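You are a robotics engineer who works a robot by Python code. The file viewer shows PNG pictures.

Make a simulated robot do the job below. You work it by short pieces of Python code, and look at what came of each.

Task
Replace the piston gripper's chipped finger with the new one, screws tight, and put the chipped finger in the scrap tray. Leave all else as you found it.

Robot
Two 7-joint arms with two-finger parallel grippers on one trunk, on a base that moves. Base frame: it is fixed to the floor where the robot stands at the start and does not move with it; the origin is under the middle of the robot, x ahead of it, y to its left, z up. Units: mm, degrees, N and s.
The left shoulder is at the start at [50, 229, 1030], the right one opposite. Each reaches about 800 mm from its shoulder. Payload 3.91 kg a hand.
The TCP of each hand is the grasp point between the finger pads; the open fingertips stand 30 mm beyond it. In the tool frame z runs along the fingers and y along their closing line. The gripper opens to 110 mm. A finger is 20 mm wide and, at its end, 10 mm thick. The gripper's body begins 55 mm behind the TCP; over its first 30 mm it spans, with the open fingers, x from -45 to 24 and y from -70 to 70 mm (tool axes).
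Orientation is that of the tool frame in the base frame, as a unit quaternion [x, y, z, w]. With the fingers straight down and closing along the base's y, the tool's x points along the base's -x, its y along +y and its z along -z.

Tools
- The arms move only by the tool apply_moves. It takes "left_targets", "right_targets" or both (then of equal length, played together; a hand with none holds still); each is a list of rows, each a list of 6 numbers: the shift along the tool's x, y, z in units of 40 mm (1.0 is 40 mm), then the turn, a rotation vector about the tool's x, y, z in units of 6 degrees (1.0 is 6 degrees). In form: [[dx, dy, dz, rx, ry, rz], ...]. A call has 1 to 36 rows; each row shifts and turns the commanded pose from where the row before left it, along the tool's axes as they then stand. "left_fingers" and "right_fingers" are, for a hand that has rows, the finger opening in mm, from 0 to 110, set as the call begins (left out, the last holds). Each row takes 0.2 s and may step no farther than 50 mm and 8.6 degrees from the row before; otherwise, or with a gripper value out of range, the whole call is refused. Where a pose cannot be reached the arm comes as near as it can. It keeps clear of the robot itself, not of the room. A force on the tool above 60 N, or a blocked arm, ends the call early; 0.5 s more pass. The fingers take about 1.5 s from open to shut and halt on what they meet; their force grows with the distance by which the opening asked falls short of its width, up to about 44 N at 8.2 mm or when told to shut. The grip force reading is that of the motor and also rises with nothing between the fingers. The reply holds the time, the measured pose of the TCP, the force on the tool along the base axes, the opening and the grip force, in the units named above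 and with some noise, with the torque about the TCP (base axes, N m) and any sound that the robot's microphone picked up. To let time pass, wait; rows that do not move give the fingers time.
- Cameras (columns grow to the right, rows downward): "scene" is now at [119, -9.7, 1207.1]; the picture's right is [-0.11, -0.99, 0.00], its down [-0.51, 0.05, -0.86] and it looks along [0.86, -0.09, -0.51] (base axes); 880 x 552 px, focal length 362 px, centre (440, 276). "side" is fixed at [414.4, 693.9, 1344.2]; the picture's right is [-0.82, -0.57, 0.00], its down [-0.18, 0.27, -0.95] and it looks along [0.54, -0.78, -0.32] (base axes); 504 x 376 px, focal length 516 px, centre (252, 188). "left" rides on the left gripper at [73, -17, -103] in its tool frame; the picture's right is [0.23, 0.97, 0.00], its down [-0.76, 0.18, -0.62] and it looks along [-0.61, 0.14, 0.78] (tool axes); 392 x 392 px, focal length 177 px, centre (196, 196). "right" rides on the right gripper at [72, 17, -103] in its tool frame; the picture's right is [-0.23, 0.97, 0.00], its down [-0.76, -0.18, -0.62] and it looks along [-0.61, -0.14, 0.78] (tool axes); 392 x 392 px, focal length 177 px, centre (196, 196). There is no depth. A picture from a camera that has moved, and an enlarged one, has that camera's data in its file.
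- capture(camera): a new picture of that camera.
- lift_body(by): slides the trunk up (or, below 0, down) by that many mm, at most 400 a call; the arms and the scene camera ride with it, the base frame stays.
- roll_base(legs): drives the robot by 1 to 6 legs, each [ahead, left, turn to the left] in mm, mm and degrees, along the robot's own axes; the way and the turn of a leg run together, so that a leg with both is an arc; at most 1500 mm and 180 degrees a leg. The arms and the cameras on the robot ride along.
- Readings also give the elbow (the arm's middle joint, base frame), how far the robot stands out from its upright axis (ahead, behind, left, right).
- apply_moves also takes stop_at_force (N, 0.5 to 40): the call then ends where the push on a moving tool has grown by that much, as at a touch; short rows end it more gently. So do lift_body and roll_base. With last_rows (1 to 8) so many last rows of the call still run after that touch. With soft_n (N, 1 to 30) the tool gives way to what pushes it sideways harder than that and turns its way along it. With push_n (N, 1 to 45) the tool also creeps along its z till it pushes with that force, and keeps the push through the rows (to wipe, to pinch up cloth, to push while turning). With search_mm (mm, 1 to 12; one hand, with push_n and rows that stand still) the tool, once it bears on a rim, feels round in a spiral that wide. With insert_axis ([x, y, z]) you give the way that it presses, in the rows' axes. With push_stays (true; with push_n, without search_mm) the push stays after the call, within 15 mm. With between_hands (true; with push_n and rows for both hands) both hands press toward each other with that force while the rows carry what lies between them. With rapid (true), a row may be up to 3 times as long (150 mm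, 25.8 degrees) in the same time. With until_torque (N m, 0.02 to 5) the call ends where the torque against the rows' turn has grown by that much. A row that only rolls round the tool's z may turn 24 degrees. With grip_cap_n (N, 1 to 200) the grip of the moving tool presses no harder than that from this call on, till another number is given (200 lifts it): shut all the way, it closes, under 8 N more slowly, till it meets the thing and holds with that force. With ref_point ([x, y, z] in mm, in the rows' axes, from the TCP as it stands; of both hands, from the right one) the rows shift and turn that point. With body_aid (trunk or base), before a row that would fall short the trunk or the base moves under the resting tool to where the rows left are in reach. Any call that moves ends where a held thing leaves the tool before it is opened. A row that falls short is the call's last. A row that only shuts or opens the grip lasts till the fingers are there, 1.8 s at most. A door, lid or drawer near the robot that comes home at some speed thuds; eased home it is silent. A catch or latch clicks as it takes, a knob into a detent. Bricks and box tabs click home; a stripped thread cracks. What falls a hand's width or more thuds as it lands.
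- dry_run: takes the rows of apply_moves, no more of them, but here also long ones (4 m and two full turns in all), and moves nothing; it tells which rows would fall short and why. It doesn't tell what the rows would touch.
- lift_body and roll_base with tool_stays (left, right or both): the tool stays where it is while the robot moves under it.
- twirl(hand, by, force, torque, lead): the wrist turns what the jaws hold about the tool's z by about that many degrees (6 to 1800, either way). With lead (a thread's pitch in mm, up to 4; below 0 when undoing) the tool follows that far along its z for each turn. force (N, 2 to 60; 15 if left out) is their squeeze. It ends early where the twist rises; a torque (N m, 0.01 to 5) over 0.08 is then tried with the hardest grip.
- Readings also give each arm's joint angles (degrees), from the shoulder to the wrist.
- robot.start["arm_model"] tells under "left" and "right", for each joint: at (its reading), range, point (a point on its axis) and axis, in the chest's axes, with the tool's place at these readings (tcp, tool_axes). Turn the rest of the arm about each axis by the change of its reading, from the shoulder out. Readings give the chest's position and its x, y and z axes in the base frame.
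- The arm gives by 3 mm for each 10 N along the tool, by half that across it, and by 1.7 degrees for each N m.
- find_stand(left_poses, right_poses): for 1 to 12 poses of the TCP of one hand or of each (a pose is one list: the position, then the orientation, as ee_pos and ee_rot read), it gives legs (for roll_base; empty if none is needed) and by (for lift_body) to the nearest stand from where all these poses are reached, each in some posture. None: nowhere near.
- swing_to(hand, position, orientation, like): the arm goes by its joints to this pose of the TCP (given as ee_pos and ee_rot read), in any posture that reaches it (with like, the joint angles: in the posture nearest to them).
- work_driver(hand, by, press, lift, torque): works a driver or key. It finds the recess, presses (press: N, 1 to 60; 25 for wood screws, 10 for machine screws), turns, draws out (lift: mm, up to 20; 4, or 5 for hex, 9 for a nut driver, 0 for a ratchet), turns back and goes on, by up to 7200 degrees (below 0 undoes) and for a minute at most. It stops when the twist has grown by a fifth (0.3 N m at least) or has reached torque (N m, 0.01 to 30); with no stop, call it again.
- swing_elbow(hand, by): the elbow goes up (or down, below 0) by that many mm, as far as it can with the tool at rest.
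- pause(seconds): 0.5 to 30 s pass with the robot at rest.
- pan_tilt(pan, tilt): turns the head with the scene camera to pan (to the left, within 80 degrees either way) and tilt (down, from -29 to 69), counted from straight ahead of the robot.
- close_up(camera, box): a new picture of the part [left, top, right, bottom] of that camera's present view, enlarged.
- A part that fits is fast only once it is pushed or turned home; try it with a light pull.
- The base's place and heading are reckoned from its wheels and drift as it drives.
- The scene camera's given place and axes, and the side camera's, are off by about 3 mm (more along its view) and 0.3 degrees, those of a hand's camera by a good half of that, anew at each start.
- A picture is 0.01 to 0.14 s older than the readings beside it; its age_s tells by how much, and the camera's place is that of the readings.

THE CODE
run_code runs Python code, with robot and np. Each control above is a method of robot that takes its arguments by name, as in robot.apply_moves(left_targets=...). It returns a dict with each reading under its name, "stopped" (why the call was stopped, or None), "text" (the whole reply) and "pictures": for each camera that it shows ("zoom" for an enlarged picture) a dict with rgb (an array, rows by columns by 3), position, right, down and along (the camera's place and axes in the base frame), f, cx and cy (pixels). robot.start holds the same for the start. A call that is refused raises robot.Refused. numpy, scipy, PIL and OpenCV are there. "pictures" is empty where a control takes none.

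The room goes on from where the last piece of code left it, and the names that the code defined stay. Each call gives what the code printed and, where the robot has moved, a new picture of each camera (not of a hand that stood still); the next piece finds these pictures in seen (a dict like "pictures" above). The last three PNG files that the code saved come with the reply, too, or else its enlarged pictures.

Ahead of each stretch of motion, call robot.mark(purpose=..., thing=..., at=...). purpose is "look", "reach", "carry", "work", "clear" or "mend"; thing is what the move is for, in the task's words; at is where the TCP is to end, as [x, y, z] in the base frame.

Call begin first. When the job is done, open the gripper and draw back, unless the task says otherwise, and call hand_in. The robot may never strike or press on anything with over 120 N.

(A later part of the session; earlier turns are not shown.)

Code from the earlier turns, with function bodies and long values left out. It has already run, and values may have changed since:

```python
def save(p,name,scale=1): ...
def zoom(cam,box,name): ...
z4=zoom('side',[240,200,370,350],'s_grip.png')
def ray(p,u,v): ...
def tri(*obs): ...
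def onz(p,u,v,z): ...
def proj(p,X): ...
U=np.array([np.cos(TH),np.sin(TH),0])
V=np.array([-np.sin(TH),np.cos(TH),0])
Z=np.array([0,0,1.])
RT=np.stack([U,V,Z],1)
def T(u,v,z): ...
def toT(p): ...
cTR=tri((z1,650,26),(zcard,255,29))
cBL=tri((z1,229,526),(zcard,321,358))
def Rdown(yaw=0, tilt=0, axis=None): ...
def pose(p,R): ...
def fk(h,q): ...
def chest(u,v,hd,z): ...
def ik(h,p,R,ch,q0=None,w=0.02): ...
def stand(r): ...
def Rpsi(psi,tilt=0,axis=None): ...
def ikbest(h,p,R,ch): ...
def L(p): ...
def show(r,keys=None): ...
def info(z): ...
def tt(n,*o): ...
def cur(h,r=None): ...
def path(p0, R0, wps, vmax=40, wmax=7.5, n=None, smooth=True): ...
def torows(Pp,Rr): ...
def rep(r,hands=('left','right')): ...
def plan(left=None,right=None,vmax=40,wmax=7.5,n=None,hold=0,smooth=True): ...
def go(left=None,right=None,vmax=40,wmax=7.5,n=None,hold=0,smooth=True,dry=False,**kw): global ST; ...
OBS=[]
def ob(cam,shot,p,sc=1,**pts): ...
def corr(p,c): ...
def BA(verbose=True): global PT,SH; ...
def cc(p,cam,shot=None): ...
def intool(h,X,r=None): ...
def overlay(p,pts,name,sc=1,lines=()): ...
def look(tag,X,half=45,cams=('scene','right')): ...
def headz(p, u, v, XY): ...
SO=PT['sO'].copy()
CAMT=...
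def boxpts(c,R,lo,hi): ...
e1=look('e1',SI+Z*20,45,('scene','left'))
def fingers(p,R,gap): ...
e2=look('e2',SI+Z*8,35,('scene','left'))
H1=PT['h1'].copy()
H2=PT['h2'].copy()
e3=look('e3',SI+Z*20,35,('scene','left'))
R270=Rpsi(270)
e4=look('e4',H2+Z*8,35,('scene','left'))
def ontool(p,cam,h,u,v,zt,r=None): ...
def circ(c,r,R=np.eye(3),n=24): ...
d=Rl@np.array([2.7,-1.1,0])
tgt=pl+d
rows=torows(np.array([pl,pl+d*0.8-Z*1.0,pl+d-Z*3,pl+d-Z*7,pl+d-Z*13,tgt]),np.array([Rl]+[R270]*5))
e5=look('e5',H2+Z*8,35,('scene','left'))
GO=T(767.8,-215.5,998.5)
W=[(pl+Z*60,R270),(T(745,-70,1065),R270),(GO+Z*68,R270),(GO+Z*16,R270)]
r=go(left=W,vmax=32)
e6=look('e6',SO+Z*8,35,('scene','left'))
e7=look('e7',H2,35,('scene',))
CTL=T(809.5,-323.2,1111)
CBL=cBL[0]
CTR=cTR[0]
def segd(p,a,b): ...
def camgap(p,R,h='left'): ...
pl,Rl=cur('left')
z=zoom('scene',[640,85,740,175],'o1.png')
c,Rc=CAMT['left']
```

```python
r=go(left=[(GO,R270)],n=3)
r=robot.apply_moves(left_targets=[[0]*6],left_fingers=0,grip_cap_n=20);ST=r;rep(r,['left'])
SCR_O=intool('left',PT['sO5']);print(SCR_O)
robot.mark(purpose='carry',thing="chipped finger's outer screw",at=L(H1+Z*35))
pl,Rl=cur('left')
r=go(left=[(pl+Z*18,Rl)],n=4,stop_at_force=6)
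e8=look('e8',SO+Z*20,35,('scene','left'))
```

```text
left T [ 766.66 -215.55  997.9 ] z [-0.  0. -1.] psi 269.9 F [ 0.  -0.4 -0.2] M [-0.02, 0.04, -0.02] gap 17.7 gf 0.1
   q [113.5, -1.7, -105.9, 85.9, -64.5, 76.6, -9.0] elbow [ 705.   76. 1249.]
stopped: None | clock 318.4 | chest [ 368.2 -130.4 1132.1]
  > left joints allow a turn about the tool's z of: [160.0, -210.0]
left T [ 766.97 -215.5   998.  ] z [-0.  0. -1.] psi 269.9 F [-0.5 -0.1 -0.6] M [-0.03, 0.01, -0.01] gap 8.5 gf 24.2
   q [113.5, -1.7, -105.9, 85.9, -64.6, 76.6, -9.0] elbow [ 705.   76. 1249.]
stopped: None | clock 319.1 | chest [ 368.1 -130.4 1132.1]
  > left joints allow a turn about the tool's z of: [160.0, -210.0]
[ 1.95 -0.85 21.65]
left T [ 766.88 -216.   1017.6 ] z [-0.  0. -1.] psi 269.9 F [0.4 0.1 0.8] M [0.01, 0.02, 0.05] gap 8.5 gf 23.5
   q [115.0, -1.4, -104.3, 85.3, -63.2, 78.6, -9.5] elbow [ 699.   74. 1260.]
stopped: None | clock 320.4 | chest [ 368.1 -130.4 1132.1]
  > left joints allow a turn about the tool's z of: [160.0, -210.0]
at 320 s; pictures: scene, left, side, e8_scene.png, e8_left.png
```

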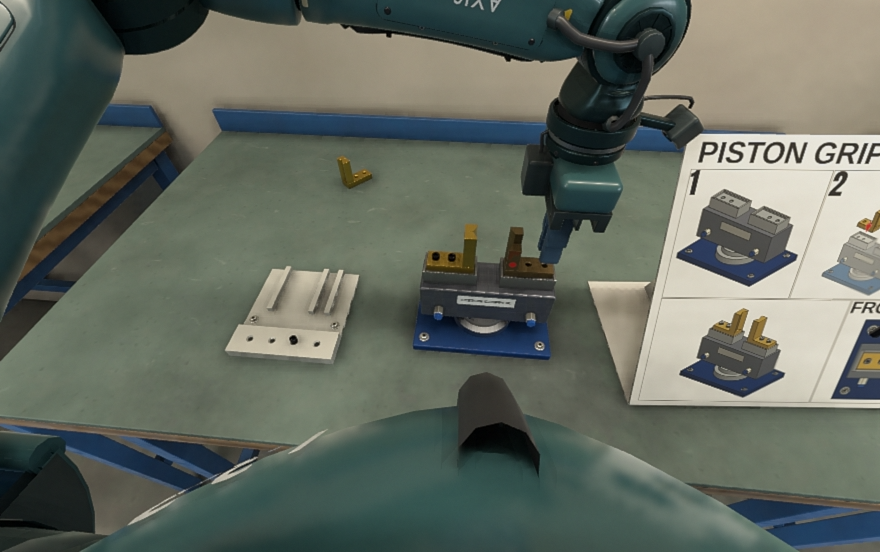

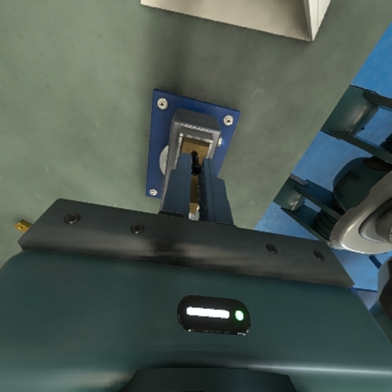

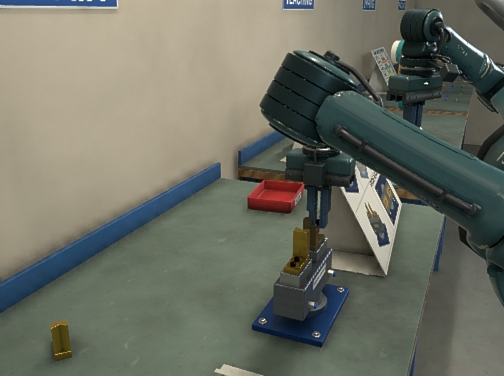

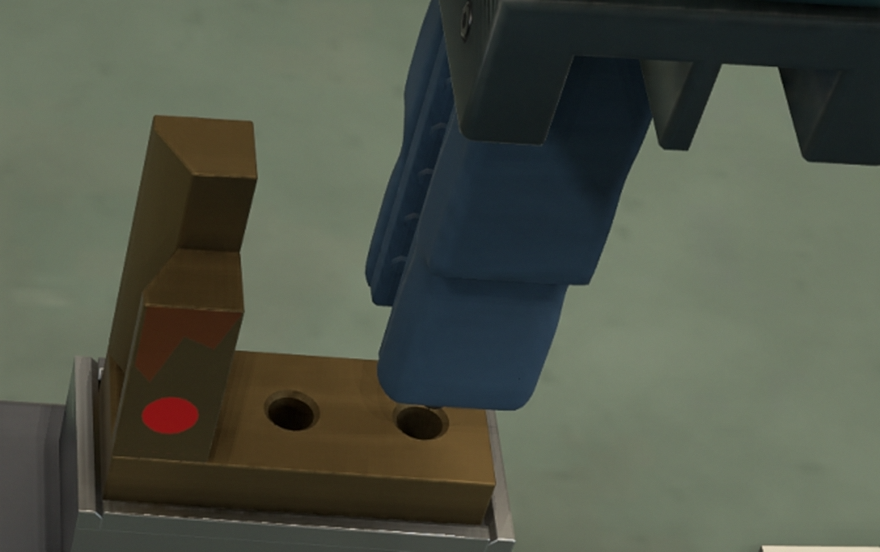

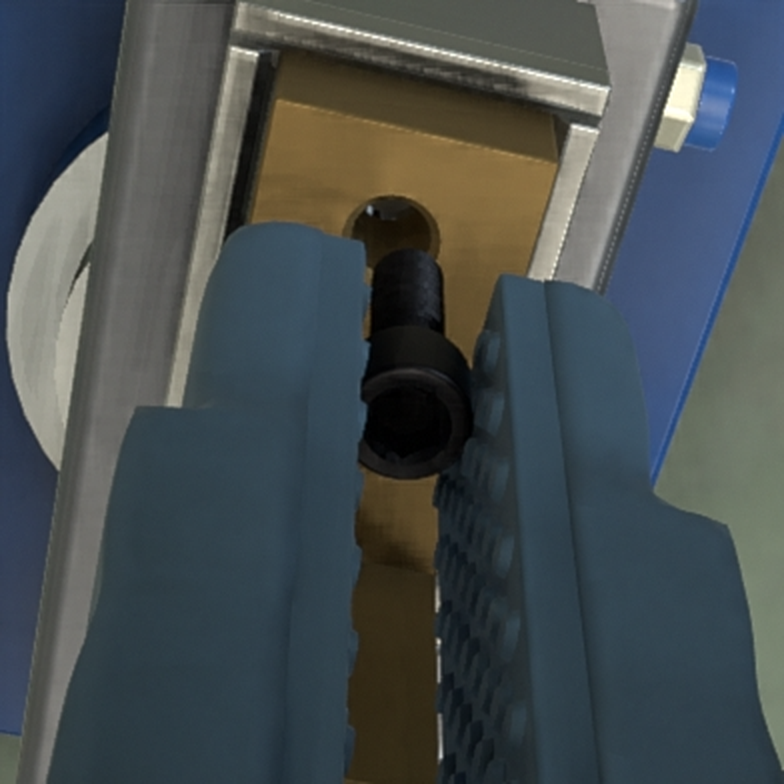

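```python
p=e8['left']
STIP=ontool(p,'left','left',407/2,284/2,43.65);print(STIP,ontool(p,'left','left',407/2,417/2,21.65))
ob('scene','s7',e8['scene'],hI=(292,410),hO=(421.5,419),fFO=(494,484),cBI=(154,116),cBO=(253,121))
ob('left','l7',e8['left'],2,hO=(392,239),fFO=(558,162),fBO=(276,99))
pl,Rl=cur('left')
PH=H1+Z*6-R270@(STIP-[0,0.4,0])
W=[(pl+Z*58+V*3,R270),(T(745,-90,1078),R270),(PH+Z*60,R270),(PH,R270)]
r=go(left=W,vmax=30)
e9=look('e9',H1+Z*8,35,('left',))
```

```text
[ 1.25  1.05 43.65] [ 1.74  0.92 21.65]
left T [697.21  64.45 909.8 ] z [-0. -0. -1.] psi 270.4 F [-0.5 -0.8 -1. ] M [0.0, -0.01, -0.01] gap 8.5 gf 24.6
   q [110.5, 53.0, -119.6, 132.3, -89.3, 72.3, -13.7] elbow [ 608.  337. 1193.]
stopped: None | clock 324.1 | chest [ 368.  -129.6 1130.4]
  > left joints allow a turn about the tool's z of: [150.0, -180.0]
at 324 s; pictures: scene, left, side, e9_left.png
```

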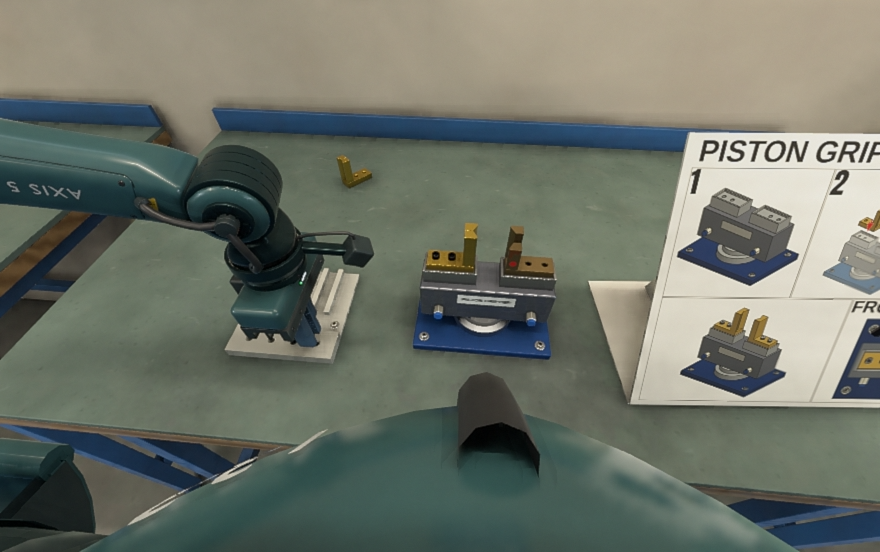

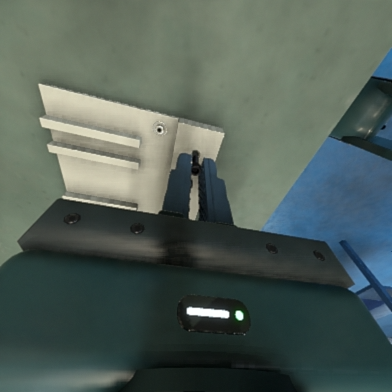

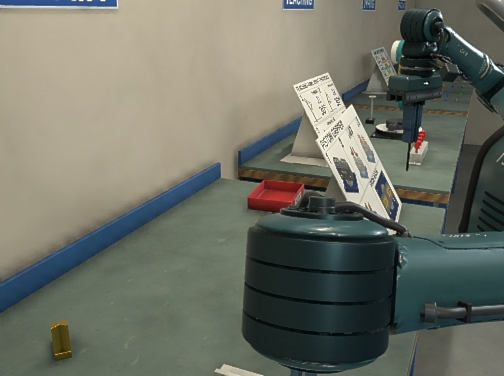

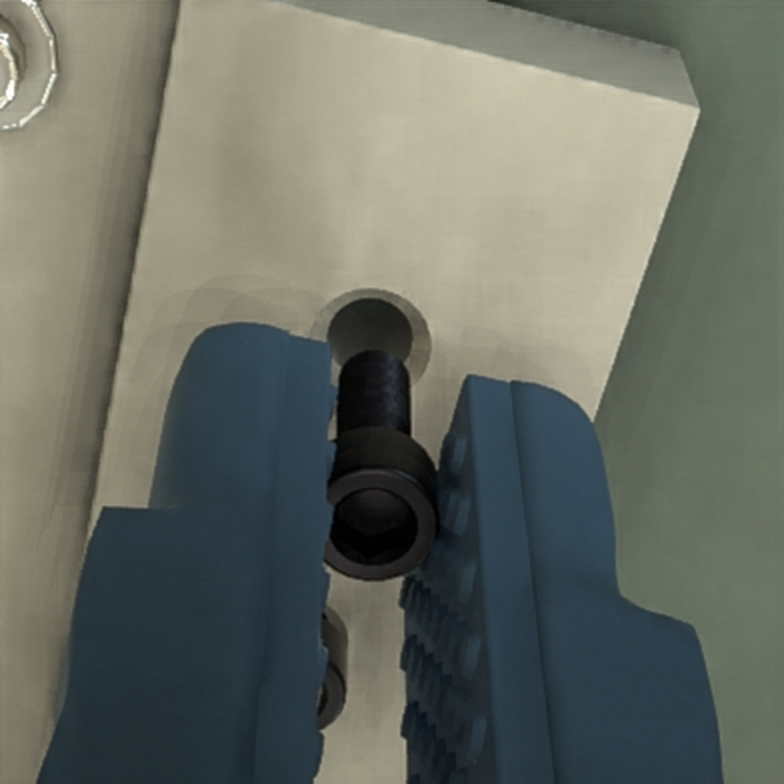

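```python
p=e9['left'];pl,Rl=cur('left')
tp=ontool(p,'left','left',374/2,384/2,43.65);hh=intool('left',onz(cc(p,'left'),371/2,342.5/2,H1[2]));print(tp,hh)
d=Rl@np.r_[(hh-tp)[:2],0]
tgt=pl+d;tgt[2]=894
rows=torows(np.array([pl,pl+d-Z*1.5,pl+d-Z*5,pl+d-Z*10,tgt]),np.array([Rl]+[R270]*4))
r=robot.apply_moves(left_targets=rows,stop_at_force=6);ST=r;rep(r,['left'])
e10=look('e10',H1+Z*8,35,('left',))
```

```text
[ 0.49 -0.86 43.65] [ 1.89 -1.46 48.17]
left T [697.53  62.45 893.9 ] z [ 0.  0. -1.] psi 269.9 F [-0.3 -0.4 -0.5] M [0.04, 0.02, 0.02] gap 8.5 gf 23.5
   q [109.8, 51.7, -121.9, 132.1, -91.9, 69.9, -12.7] elbow [ 616.  333. 1188.]
stopped: None | clock 325.4 | chest [ 368.2 -129.5 1127.7]
  > left joints allow a turn about the tool's z of: [160.0, -180.0]
at 325 s; pictures: scene, left, side, e10_left.png
```

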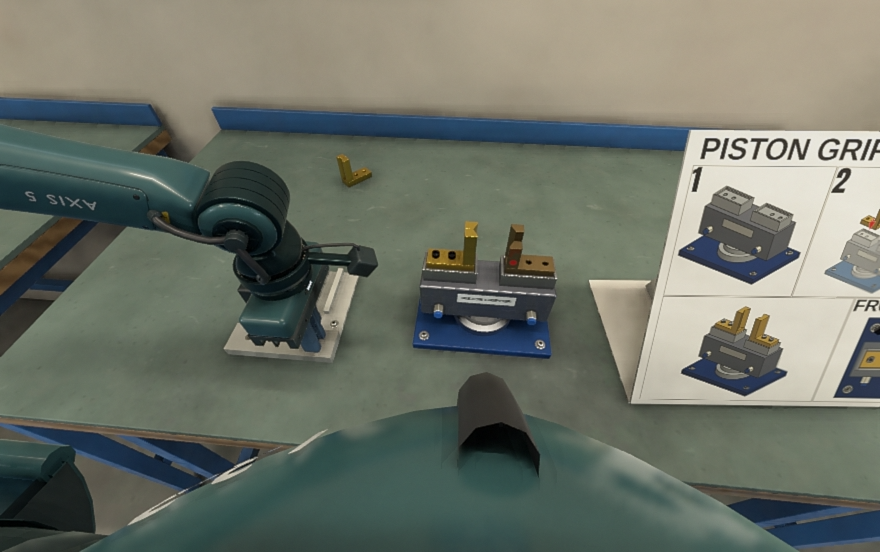

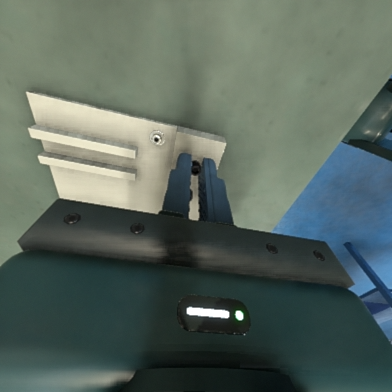

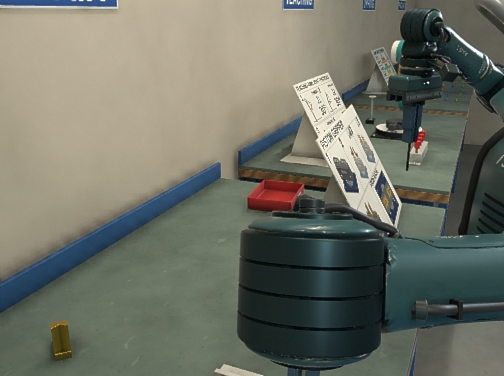

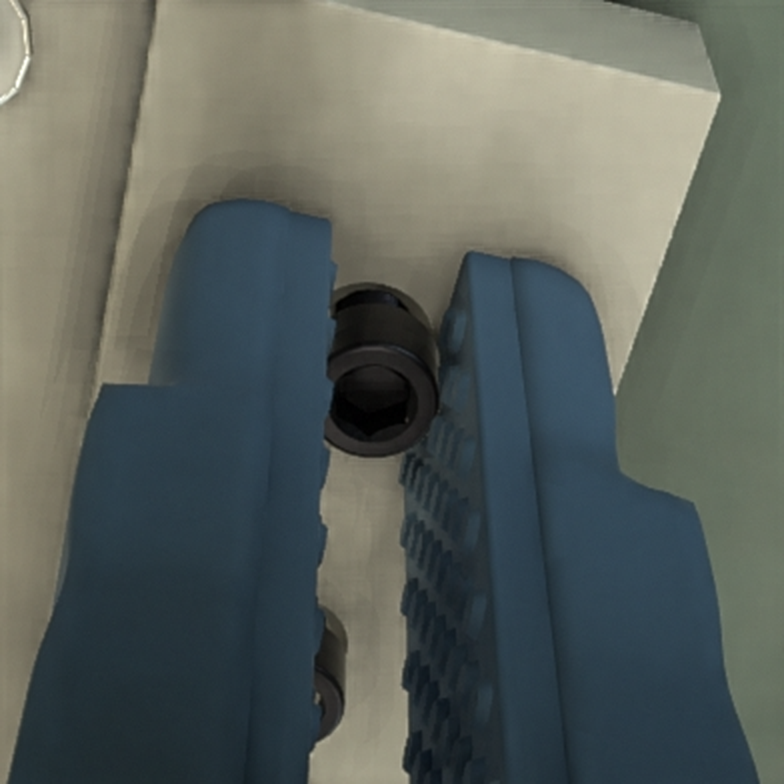

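```python
for p,uv in ((e8['left'],(407/2,284/2)),(e9['left'],(374/2,384/2))): print((uv[0]-p['cx'])/p['f'],(uv[1]-p['cy'])/p['f'])
GC=T(767.8,-180,1008)
robot.mark(purpose='clear',thing="chipped finger's outer screw",at=L(cur('left')[0]+Z*50))
r=robot.apply_moves(left_targets=[[0]*6],left_fingers=18);ST=r
pl,Rl=cur('left')
robot.mark(purpose='reach',thing='chipped finger',at=L(GC))
W=[(pl+Z*65,R270),(T(745,-60,1062),R270),(GC+Z*60,R270),(GC+Z*40,R270)]
print(np.array([toT(x+R270@np.array([0,0,30])) for x in path(pl,Rl,W,32)[0]]).round(0).tolist())
r=go(left=W,vmax=32,left_fingers=38)
f1=look('f1',T(768,-185,1000),45,('scene','left'))
f2=look('f2',(H1+H2)/2,35,('scene',))
```

```text
-0.0037362415429667666 -0.2128647884479451
-0.003433303039482991 -0.21326870645259013
[[698.0, 62.0, 864.0], [698.0, 62.0, 879.0], [698.0, 62.0, 902.0], [700.0, 56.0, 928.0], [707.0, 39.0, 949.0], [715.0, 17.0, 967.0], [724.0, -5.0, 986.0], [732.0, -27.0, 1004.0], [740.0, -50.0, 1021.0], [747.0, -76.0, 1031.0], [753.0, -104.0, 1034.0], [759.0, -134.0, 1036.0], [764.0, -160.0, 1035.0], [767.0, -176.0, 1029.0], [768.0, -180.0, 1018.0]]
left T [ 767.02 -180.16 1049.1 ] z [-0. -0. -1.] psi 269.9 F [ 0.2  0.3 -0.1] M [-0.01, -0.02, 0.0] gap 37.4 gf 0.1
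   q [117.7, 5.5, -101.9, 89.9, -62.0, 82.1, -10.7] elbow [ 695.  112. 1274.]
stopped: None | clock 329.2 | chest [ 368.5 -129.2 1130.3]
  > left joints allow a turn about the tool's z of: [160.0, -210.0]
at 329 s; pictures: scene, left, side, f1_scene.png, f1_left.png, f2_scene.png
```

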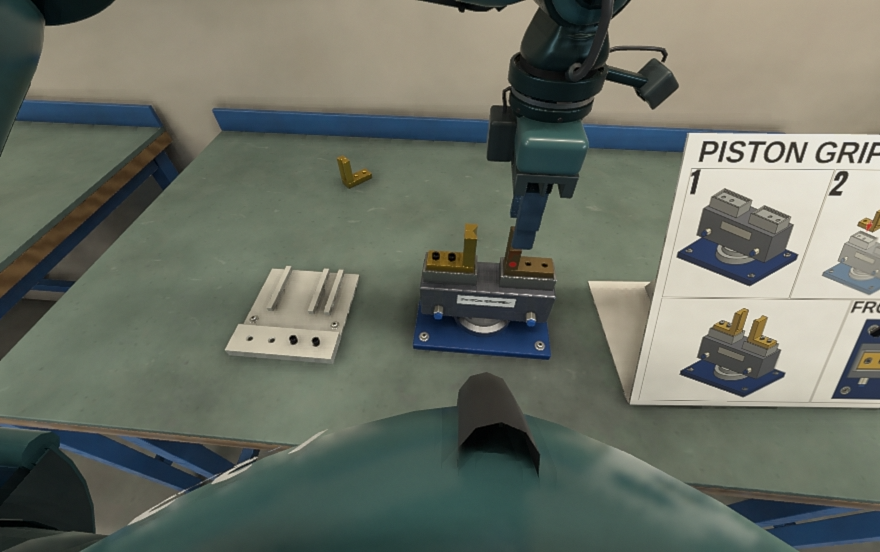

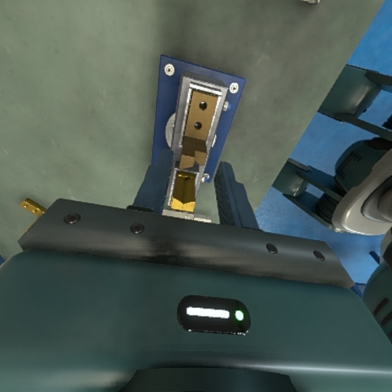

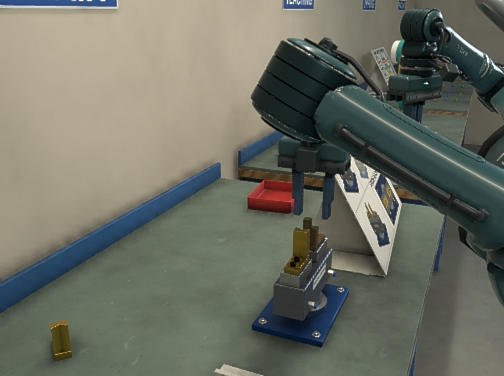

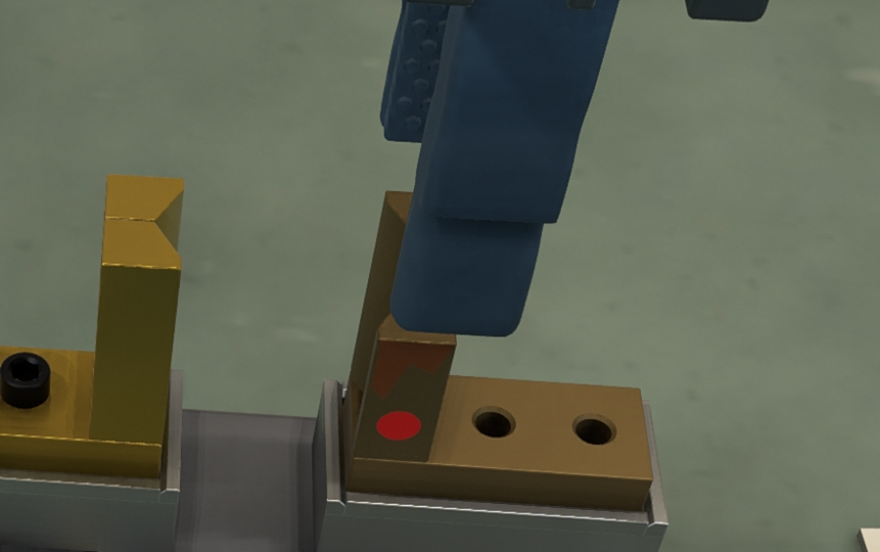

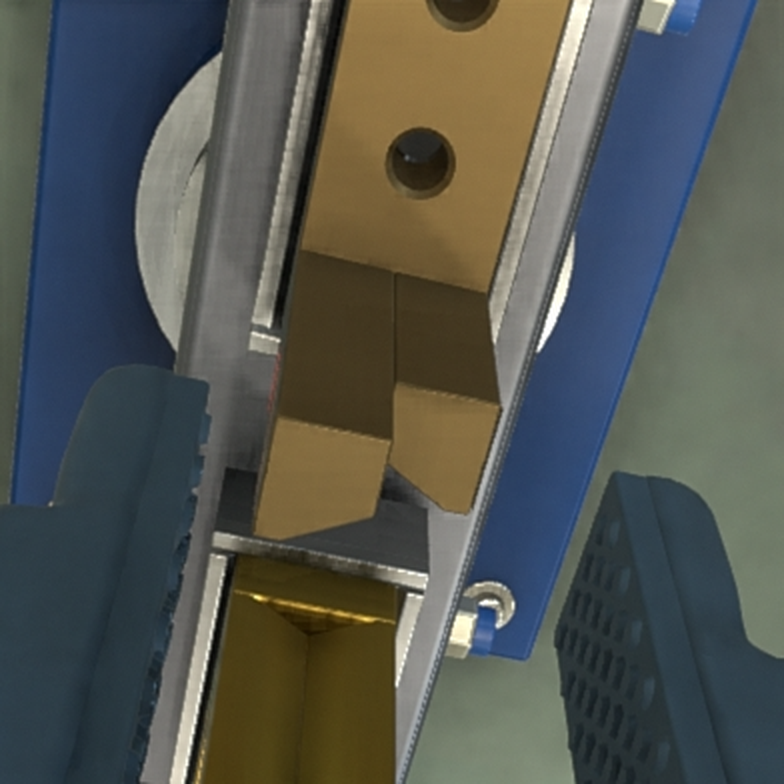

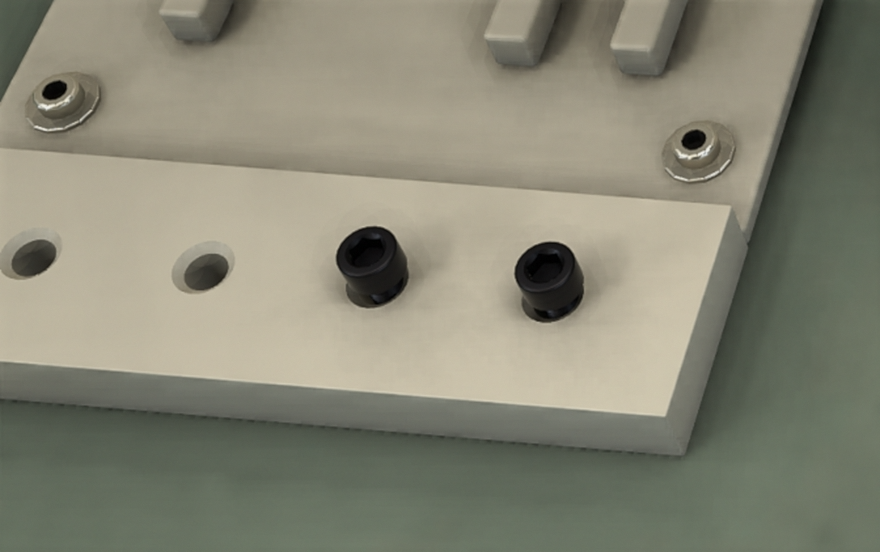

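```python
c=robot.capture(camera='left');print(list(c.keys()));print(c['text'][:600])
def campose(p):
    Rm=np.stack([p['right'],p['down'],p['along']],1).astype(float);u_,_,vt=np.linalg.svd(Rm);return np.array(p['position'],float),u_@vt
def mount(h,p,r):
    pc,Rc=campose(p);pp,R=cur(h,r);return R.T@(pc-pp),R.T@Rc
for h in ('left','right'):
    t,R=mount(h,robot.start['pictures'][h],robot.start);print(h,t,R.T.round(4))
t,R=mount('left',c['pictures']['left'],ST);print(t,R.T.round(4))
t,R=mount('left',ST['pictures']['left'],ST);print(t,R.T.round(4))
f3=zoom('left',[150,60,250,160],'f3.png');save(f3,'f3.png',2)
```

```text
['stopped', 'text', 'taken', 'pictures']
taken
left [  72.64  -18.15 -102.85] [[ 0.23  0.97 -0.  ]
 [-0.76  0.18 -0.62]
 [-0.61  0.14  0.78]]
right [  71.7    15.99 -102.83] [[-0.23  0.97  0.  ]
 [-0.76 -0.18 -0.62]
 [-0.61 -0.14  0.78]]
[  73.65  -16.78 -103.73] [[ 0.23  0.97 -0.  ]
 [-0.76  0.18 -0.62]
 [-0.61  0.14  0.78]]
Traceback (most recent call last):
  File "code53", line 10, in <module>
    t,R=mount('left',ST['pictures']['left'],ST);print(t,R.T.round(4))
                     ~~~~~~~~~~~~~~^^^^^^^^
KeyError: 'left'
at 329 s; pictures: none, as the robot has not moved
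```

```python
tl,Rml=mount('left',robot.start['pictures']['left'],robot.start);tr,Rmr=mount('right',robot.start['pictures']['right'],robot.start)
def orth(M):
    u_,_,vt=np.linalg.svd(M);return u_@vt
MNT={'left':(np.array([73,-17,-103.]),Rml),'right':(np.array([72,17,-103.]),Rmr)}
def toolfrom(h,p):
    pc,Rc=campose(p);t,Rm=MNT[h];R=Rc@Rm.T;return pc-R@t,R
seq=[('e1',e1['left'],(767.76,-201.5,1048.3),None),('e2',e2['left'],(768.21,-200.77,1000.),(767.8,-201,999)),('e3',e3['left'],(768.03,-201.65,1019.8),(768.21,-200.77,1020)),
('e4',e4['left'],(697.45,91.4,912.9),(697.3,89.6,913.3)),('e5',e5['left'],(698.22,87.99,896.2),(698.55,88.7,893.5)),('e6',e6['left'],(768.13,-215.83,1013.2),(767.8,-215.5,1014.5)),
('e8',e8['left'],(766.88,-216.,1017.6),None),('e9',e9['left'],(697.21,64.45,909.8),(697.95,63.25,911.25)),('e10',e10['left'],(697.53,62.45,893.9),(697.8,63.05,894)),('f1',f1['left'],(767.02,-180.16,1049.1),(767.8,-180,1048))]
prev=None
for n,p,rd,tg in seq:
    x,R=toolfrom('left',p);x=toT(x)
    print(n,'cam',x.round(2),'read-cam',(np.array(rd)-x).round(2),'move err by cam',None if tg is None else ((x-prev[0])-(np.array(tg)-prev[1])).round(2),'z',(RT.T@R[:,2]*57.3).round(2)[:2])
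    prev=(x,np.array(rd))
```

```text
e1 cam [ 767.76 -202.14 1047.98] read-cam [0.   0.64 0.32] move err by cam None z [0.28 0.05]
e2 cam [ 767.37 -200.57  999.77] read-cam [ 0.84 -0.2   0.23] move err by cam [-0.42  1.07  1.09] z [-0.24 -0.63]
e3 cam [ 766.86 -200.38 1019.27] read-cam [ 1.17 -1.27  0.53] move err by cam [-0.51  0.19 -0.5 ] z [-0.29 -0.57]
e4 cam [696.23  91.92 911.69] read-cam [ 1.22 -0.52  1.21] move err by cam [ 0.1   1.05 -1.09] z [-0.32 -0.09]
e5 cam [698.    88.73 894.36] read-cam [ 0.22 -0.74  1.84] move err by cam [ 0.67 -0.49  2.08] z [0.29 0.04]
e6 cam [ 768.09 -215.38 1012.61] read-cam [ 0.04 -0.45  0.59] move err by cam [ 0.51 -0.62 -0.05] z [0.4  0.02]
e8 cam [ 766.22 -216.32 1017.48] read-cam [0.66 0.32 0.12] move err by cam None z [-0.07 -0.11]
e9 cam [698.5  64.3 910.8] read-cam [-1.29  0.15 -1.  ] move err by cam [ 1.21  1.37 -0.33] z [-0.07 -0.1 ]
e10 cam [698.51  62.63 893.52] read-cam [-0.98 -0.18  0.38] move err by cam [-0.58 -0.27 -1.48] z [0.4  0.03]
f1 cam [ 766.69 -180.89 1049.79] read-cam [ 0.33  0.73 -0.69] move err by cam [-2.08 -1.08  2.17] z [-0.1  -0.11]
at 329 s; pictures: none, as the robot has not moved
```

```python
cur_read=cur
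def cur(h,r=None):
    if r is not None: return cur_read(h,r)
    return toolfrom(h,robot.capture(camera=h)['pictures'][h])
def rep(r,hands=('left','right')):
    for h in hands:
        p,R=cur(h)
        print(h,'T',toT(p).round(2),'lean',(RT.T@R[:,2]*57.3).round(2)[:2],'psi %.1f'%(np.degrees(np.arctan2(R[:,0]@V,R[:,0]@U))%360),'F',(RT.T@np.array(r[h+'_force'])).round(1),'M',r[h+'_ft_torque'],'gap',r[h+'_finger_gap'],'gf',r[h+'_grasp_force'])
        print('   q',r[h+'_joint angles'],'elbow',toT(r[h+'_elbow']).round(0))
    print('stopped:',r['stopped'],'| clock',r['clock'],'| chest',toT(r['chest position']).round(1))
    known=('clock','left_','right_','trunk travel','robot x','stands out','chest','head pan','left joints','right joints')
    for l in r['text'].split('\n'):
        if l and not l.startswith(known): print('  >',l)
def plan(left=None,right=None,vmax=40,wmax=7.5,n=None,hold=0,smooth=True):
    W={h:w for h,w in (('left',left),('right',right)) if w is not None};C={h:cur(h) for h in W}
    N=n or max(len(path(*C[h],w,vmax,wmax)[0])-1 for h,w in W.items())
    return {h+'_targets':torows(*path(*C[h],w,vmax,wmax,N,smooth))+[[0]*6]*hold for h,w in W.items()}
robot.mark(purpose='reach',thing='chipped finger',at=L(GC))
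r=go(left=[(GC,R270)],vmax=14,left_fingers=34)
r=robot.apply_moves(left_targets=[[0]*6],left_fingers=0,grip_cap_n=200);ST=r;rep(r,['left'])
CHIPPOSE=cur('left')
f4=zoom('left',[150,80,250,180],'f4.png');save(f4,'f4.png',2)
robot.mark(purpose='carry',thing='chipped finger',at=L(T(1000,-635,905)))
pl,Rl=cur('left')
r=go(left=[(pl+Z*14,Rl)],n=3,stop_at_force=12)
f5=look('f5',T(768,-195,975),45,('scene',))
```

```text
left T [ 768.26 -179.93 1007.1 ] lean [-0.06 -0.01] psi 270.0 F [0.2 0.4 0.7] M [0.03, -0.03, 0.01] gap 33.6 gf 0.1
   q [114.1, 5.3, -104.8, 92.1, -65.8, 77.8, -9.2] elbow [ 702.  108. 1254.]
stopped: None | clock 330.5 | chest [ 368.7 -129.2 1130.3]
left T [ 768.27 -179.91 1007.11] lean [-0.06 -0.  ] psi 270.0 F [-0.5  0.5 -0.1] M [-0.01, -0.01, -0.02] gap 23.3 gf 43.8
   q [114.1, 5.3, -104.8, 92.1, -65.8, 77.8, -9.2] elbow [ 702.  108. 1254.]
stopped: None | clock 331.1 | chest [ 368.7 -129.2 1130.3]
left T [ 767.75 -180.36 1022.89] lean [-0.13 -0.11] psi 270.0 F [-0.7 -1.3 -1.9] M [0.03, 0.01, -0.01] gap 23.3 gf 44.0
   q [116.3, 5.3, -104.6, 91.3, -63.4, 78.7, -10.2] elbow [ 697.  112. 1263.]
stopped: None | clock 332.2 | chest [ 368.7 -130.8 1129.5]
at 332 s; pictures: scene, left, side, f4.png, f5_scene.png
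```

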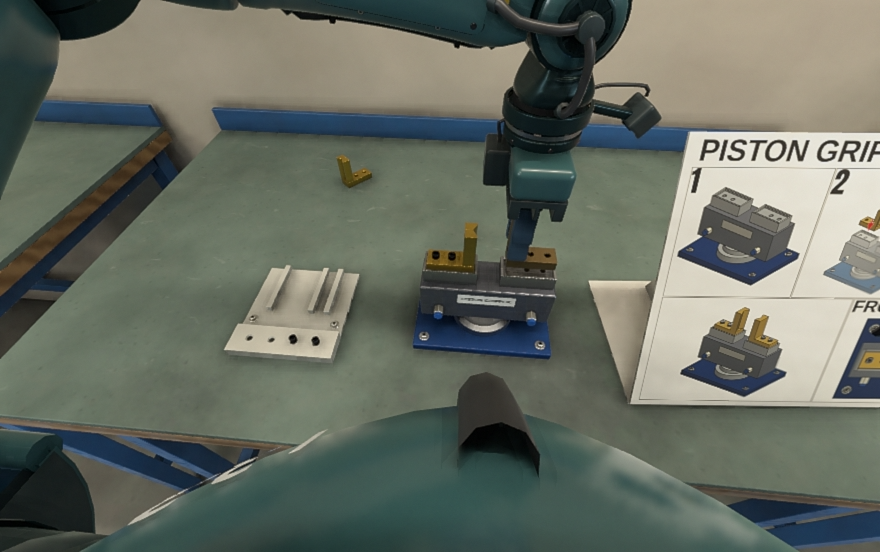

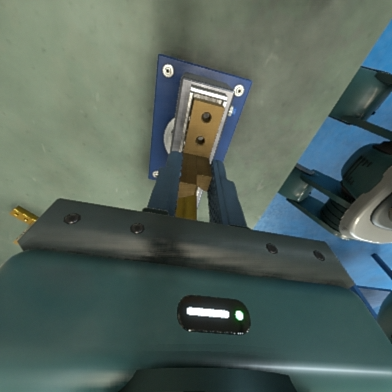

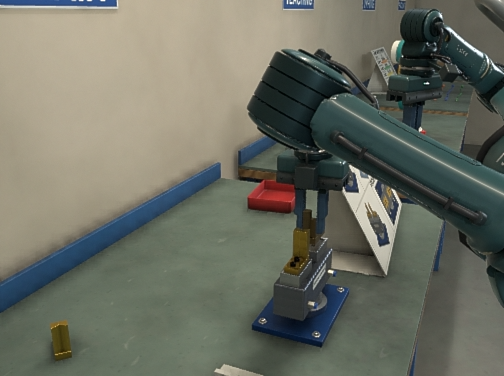

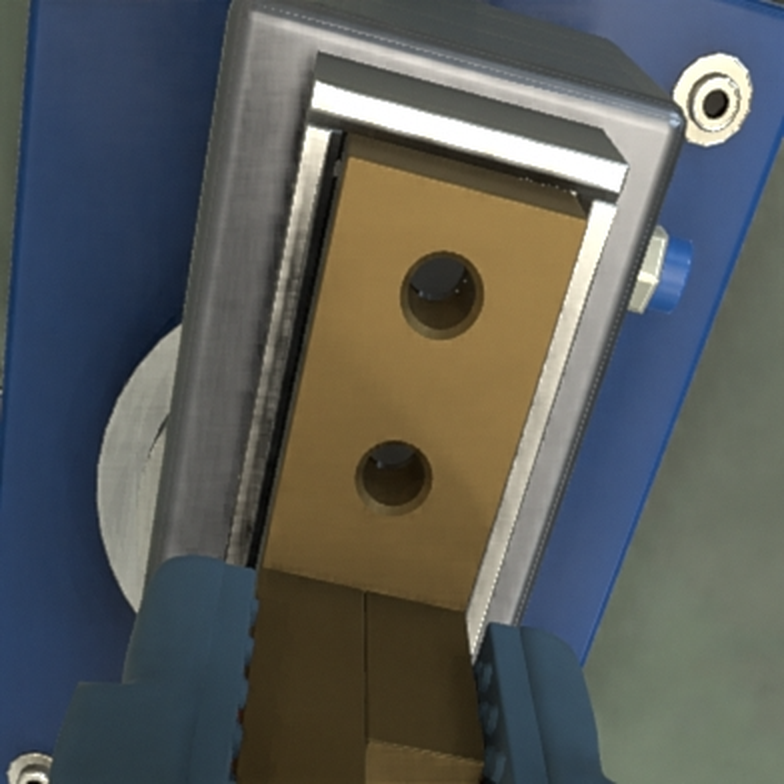

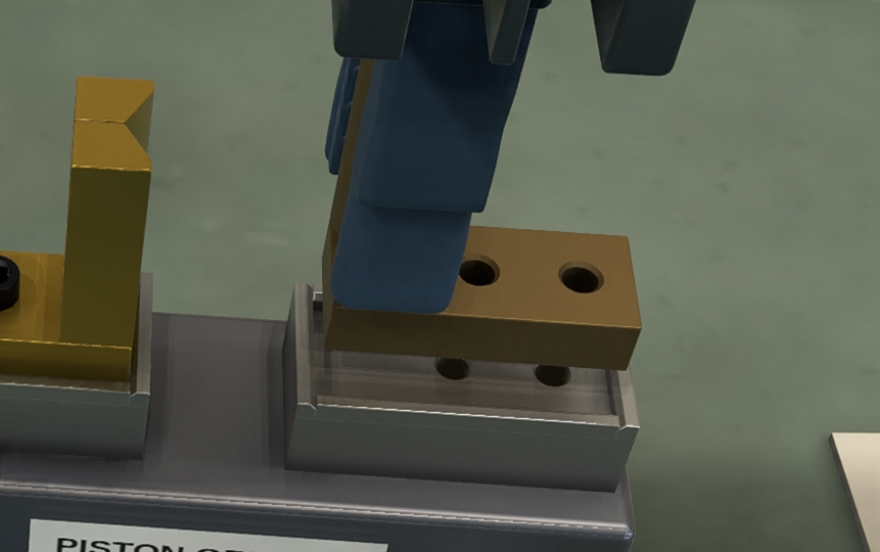

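```python
n1=look('n1',T(1075,100,870),30,('scene',))
n2=zoom('side',[30,310,95,368],'n2.png');save(n2,'n2.png',2)
def segseg(a,b,c,d): return min(segd(a+(b-a)*t,c,d) for t in np.linspace(0,1,25))
def armclear(st,tcp,swivels=(-20,0,25,50)):
    c,Rc=chest(*st);S=c+Rc@np.array([50,229,0]);Wp=tcp+Z*190
    D=np.linalg.norm(Wp-S);e=(Wp-S)/D;a,b=310.6,300.7
    if D>a+b: return D,None
    x=(D*D+a*a-b*b)/(2*D);rr=np.sqrt(a*a-x*x);lft=np.cross(Z,e);lft/=np.linalg.norm(lft);up=np.cross(e,lft);out=[]
    for s in np.radians(swivels):
        E=S+e*x+rr*(lft*np.cos(s)+up*np.sin(s))
        out.append(round(min(segseg(p,q,c1,c2) for p,q in ((S,E),(E,Wp)) for c1,c2 in ((CTL,CTR),(CTL,CBL)))))
    return round(D),out
TRAYP=T(1008,-625,903)
for st in [(405,-300,-58,1270),(410,-260,-62,1270),(415,-230,-68,1270),(420,-200,-72,1270),(415,-260,-70,1270),(415,-300,-65,1270),(415,-260,-70,1200),(415,-260,-70,1130)]:
    c,Rc=chest(*st)
    print(st,toT(c+Rc@np.array([50,229,0])).round(0),'tray',armclear(st,TRAYP),'new',armclear(st,T(1065,110,900))[0])
```

```text
(405, -300, -58, 1270) [ 626. -221. 1270.] tray (584, [64, 90, 119, 132]) new 579
(410, -260, -62, 1270) [ 636. -197. 1270.] tray (595, [67, 88, 112, 122]) new 557
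(415, -230, -68, 1270) [ 646. -191. 1270.] tray (593, [70, 92, 115, 128]) new 546
(420, -200, -72, 1270) [ 653. -177. 1270.] tray (598, [73, 91, 110, 121]) new 533
(415, -260, -70, 1270) [ 647. -229. 1270.] tray (564, [70, 100, 132, 151]) new 567
(415, -300, -65, 1270) [ 644. -249. 1270.] tray (553, [68, 100, 135, 155]) new 582
(415, -260, -70, 1200) [ 647. -229. 1200.] tray (546, [37, 63, 93, 117]) new 549
(415, -260, -70, 1130) [ 647. -229. 1130.] tray (537, [35, 36, 51, 74]) new 539
at 332 s; pictures: n1_scene.png, n2.png
```

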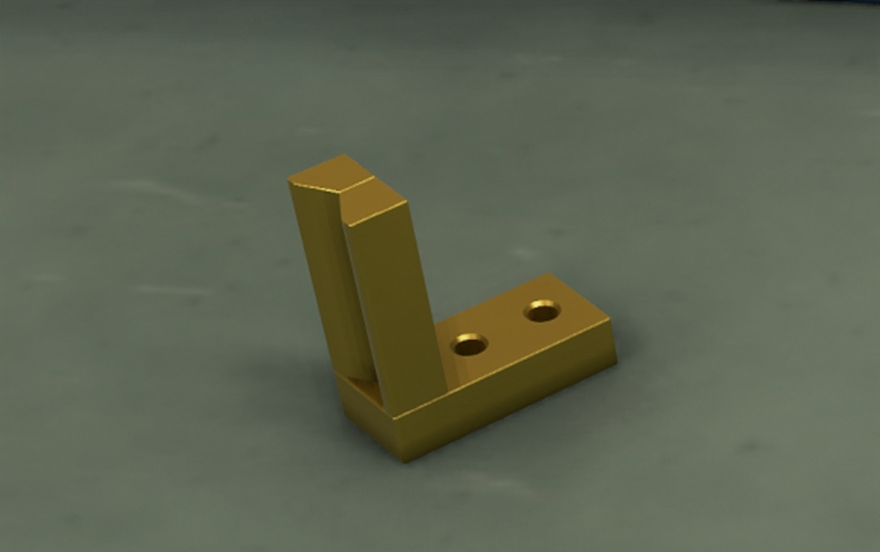

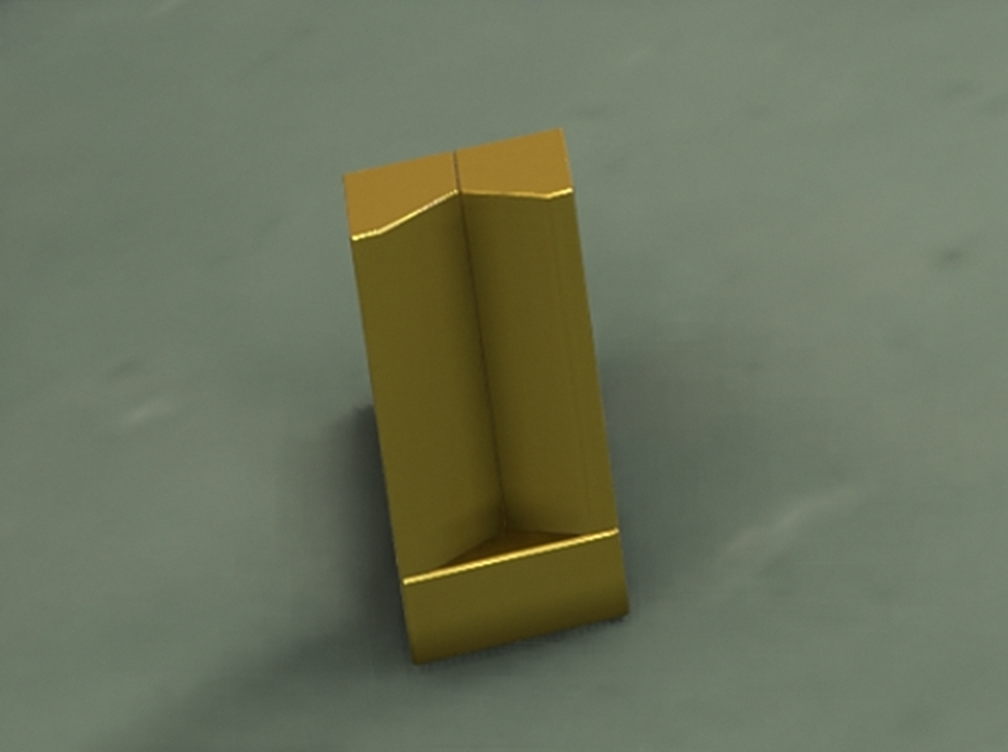

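```python
ob('scene','s8',n1['scene'],nA=(289,180),nB=(350,226),nC=(408,202),nD=(345,154),nE=(394,418),nF=(405,463))
ob('side','d1',n2,2,nA=(352,239),nB=(574,190),nC=(562,128),nD=(344,174),nE=(619,530),nF=(629,613))
ob('side','d1',z4,lO=(221,157),lI=(232,145))
for n in 'ABCDEF':
    o=[(cc(x[2],x[0]),x[4],x[5]) for x in OBS if x[3]=='n'+n];x,e=tri(*o);print(n,toT(x).round(1),e)
VIA=T(890,-215,1085)
S2=(415,-275,-65)
q=ST['left_joint angles']
for f in np.linspace(0,1,6):
    ch=chest(371+(S2[0]-371)*f,-130+(S2[1]+130)*f,S2[2]*f,1270)
    q,e,pts=ik('left',VIA,R270,ch,q);print(round(f,1),q.round(0),round(e,1),[x.round(0) for x in pts])
for p,R in ((T(990,-330,1030),R270),(T(1005,-620,990),R270),(T(1005,-620,903),R270),(T(1065,110,900),Rpsi(316))):
    q2,e,pts=ik('left',p,R,ch,q);print(q2.round(0),round(e,1),[x.round(0) for x in pts])
print(armclear(S2+(1270,),T(1005,-620,903)))
print(ik('left',VIA,R270,chest(371,-130,0,1130),ST['left_joint angles']))
```

```text
A [1064.1  127.3  905.6] [1.32, 1.32]
B [1047.8  110.2  906. ] [1.15, 1.15]
C [1057.9  100.9  905.8] [1.27, 1.27]
D [1074.   118.2  906. ] [1.26, 1.26]
E [1047.8  110.2  860.2] [1.22, 1.22]
F [1048.   110.1  848.6] [1.25, 1.25]
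0.0 [ 101.  -10. -110.   53.  -68.   80.  -32.] 0.0 [array([ 421.,   99., 1270.]), array([ 719.,   28., 1321.]), array([ 890., -215., 1275.])]
0.2 [ 107.   16. -115.   81.  -70.   74.  -19.] 0.0 [array([ 480.,   53., 1270.]), array([ 780.,   54., 1352.]), array([ 890., -215., 1275.])]
0.4 [ 114.   41. -121.  102.  -75.   72.  -10.] 0.0 [array([ 534.,   -4., 1270.]), array([ 823.,   65., 1362.]), array([ 890., -215., 1275.])]
0.6 [ 122.   69. -126.  120.  -83.   80.   -4.] 0.0 [array([ 580.,  -70., 1270.]), array([ 847.,   78., 1327.]), array([ 890., -215., 1275.])]
0.8 [ 121.  103. -116.  133.  -92.   98.   -7.] 0.0 [array([ 617., -144., 1270.]), array([ 832.,   77., 1234.]), array([ 890., -215., 1275.])]
1.0 [114. 136. -99. 140. -95. 109. -20.] 0.0 [array([ 644., -224., 1270.]), array([ 772.,   45., 1181.]), array([ 890., -215., 1275.])]
[ 111.  105. -116.  114.  -97.   87.  -14.] 0.0 [array([ 644., -224., 1270.]), array([ 896.,  -45., 1239.]), array([ 990., -330., 1220.])]
[ 83.  47. -96.  62. -89.  78. -10.] 0.0 [array([ 644., -224., 1270.]), array([ 932., -335., 1242.]), array([1005., -620., 1180.])]
[ 74.  42. -96.  52. -89.  69. -14.] 0.0 [array([ 644., -224., 1270.]), array([ 917., -353., 1200.]), array([1005., -620., 1093.])]
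[ 121.  135. -112.   52. -108.   78.  -56.] 0.0 [array([ 644., -224., 1270.]), array([ 783.,   31., 1158.]), array([1065.,  110., 1090.])]
(565, [69, 99, 131, 148])
(array([ 112.78,  -12.26, -103.29,   42.69,  -61.78,   94.59,  -36.52]), np.float64(0.02590976517704714), [array([ 421.,   99., 1130.]), array([ 698.23,   14.19, 1241.49]), array([ 889.97, -215.03, 1275.  ])])
at 332 s; pictures: none, as the robot has not moved
```

```python
TRAYP=T(1005,-620,903)
robot.mark(purpose='carry',thing='chipped finger',at=L(TRAYP))
r=robot.lift_body(by=138);ST=r;rep(r,['left'])
VIA=T(935,-170,1120)
go(left=[(VIA,R270)],vmax=30,dry=True)
pk=look('pk',T(768,-195,960),40,('scene',))
pk2=zoom('side',[280,205,350,275],'pk2.png');save(pk2,'pk2.png',2)
```

```text
left T [ 767.73 -179.74 1159.31] lean [-0.1  -0.09] psi 269.9 F [-0.7 -0.2 -1.7] M [0.05, 0.02, -0.05] gap 23.3 gf 44.2
   q [116.2, 5.3, -104.6, 91.4, -63.6, 78.7, -10.1] elbow [ 700.  111. 1398.]
stopped: None | clock 334.4 | chest [ 369.2 -129.5 1266.6]
8 rows: every row is in reach
at 334 s; pictures: scene, right, left, side, pk_scene.png, pk2.png
```

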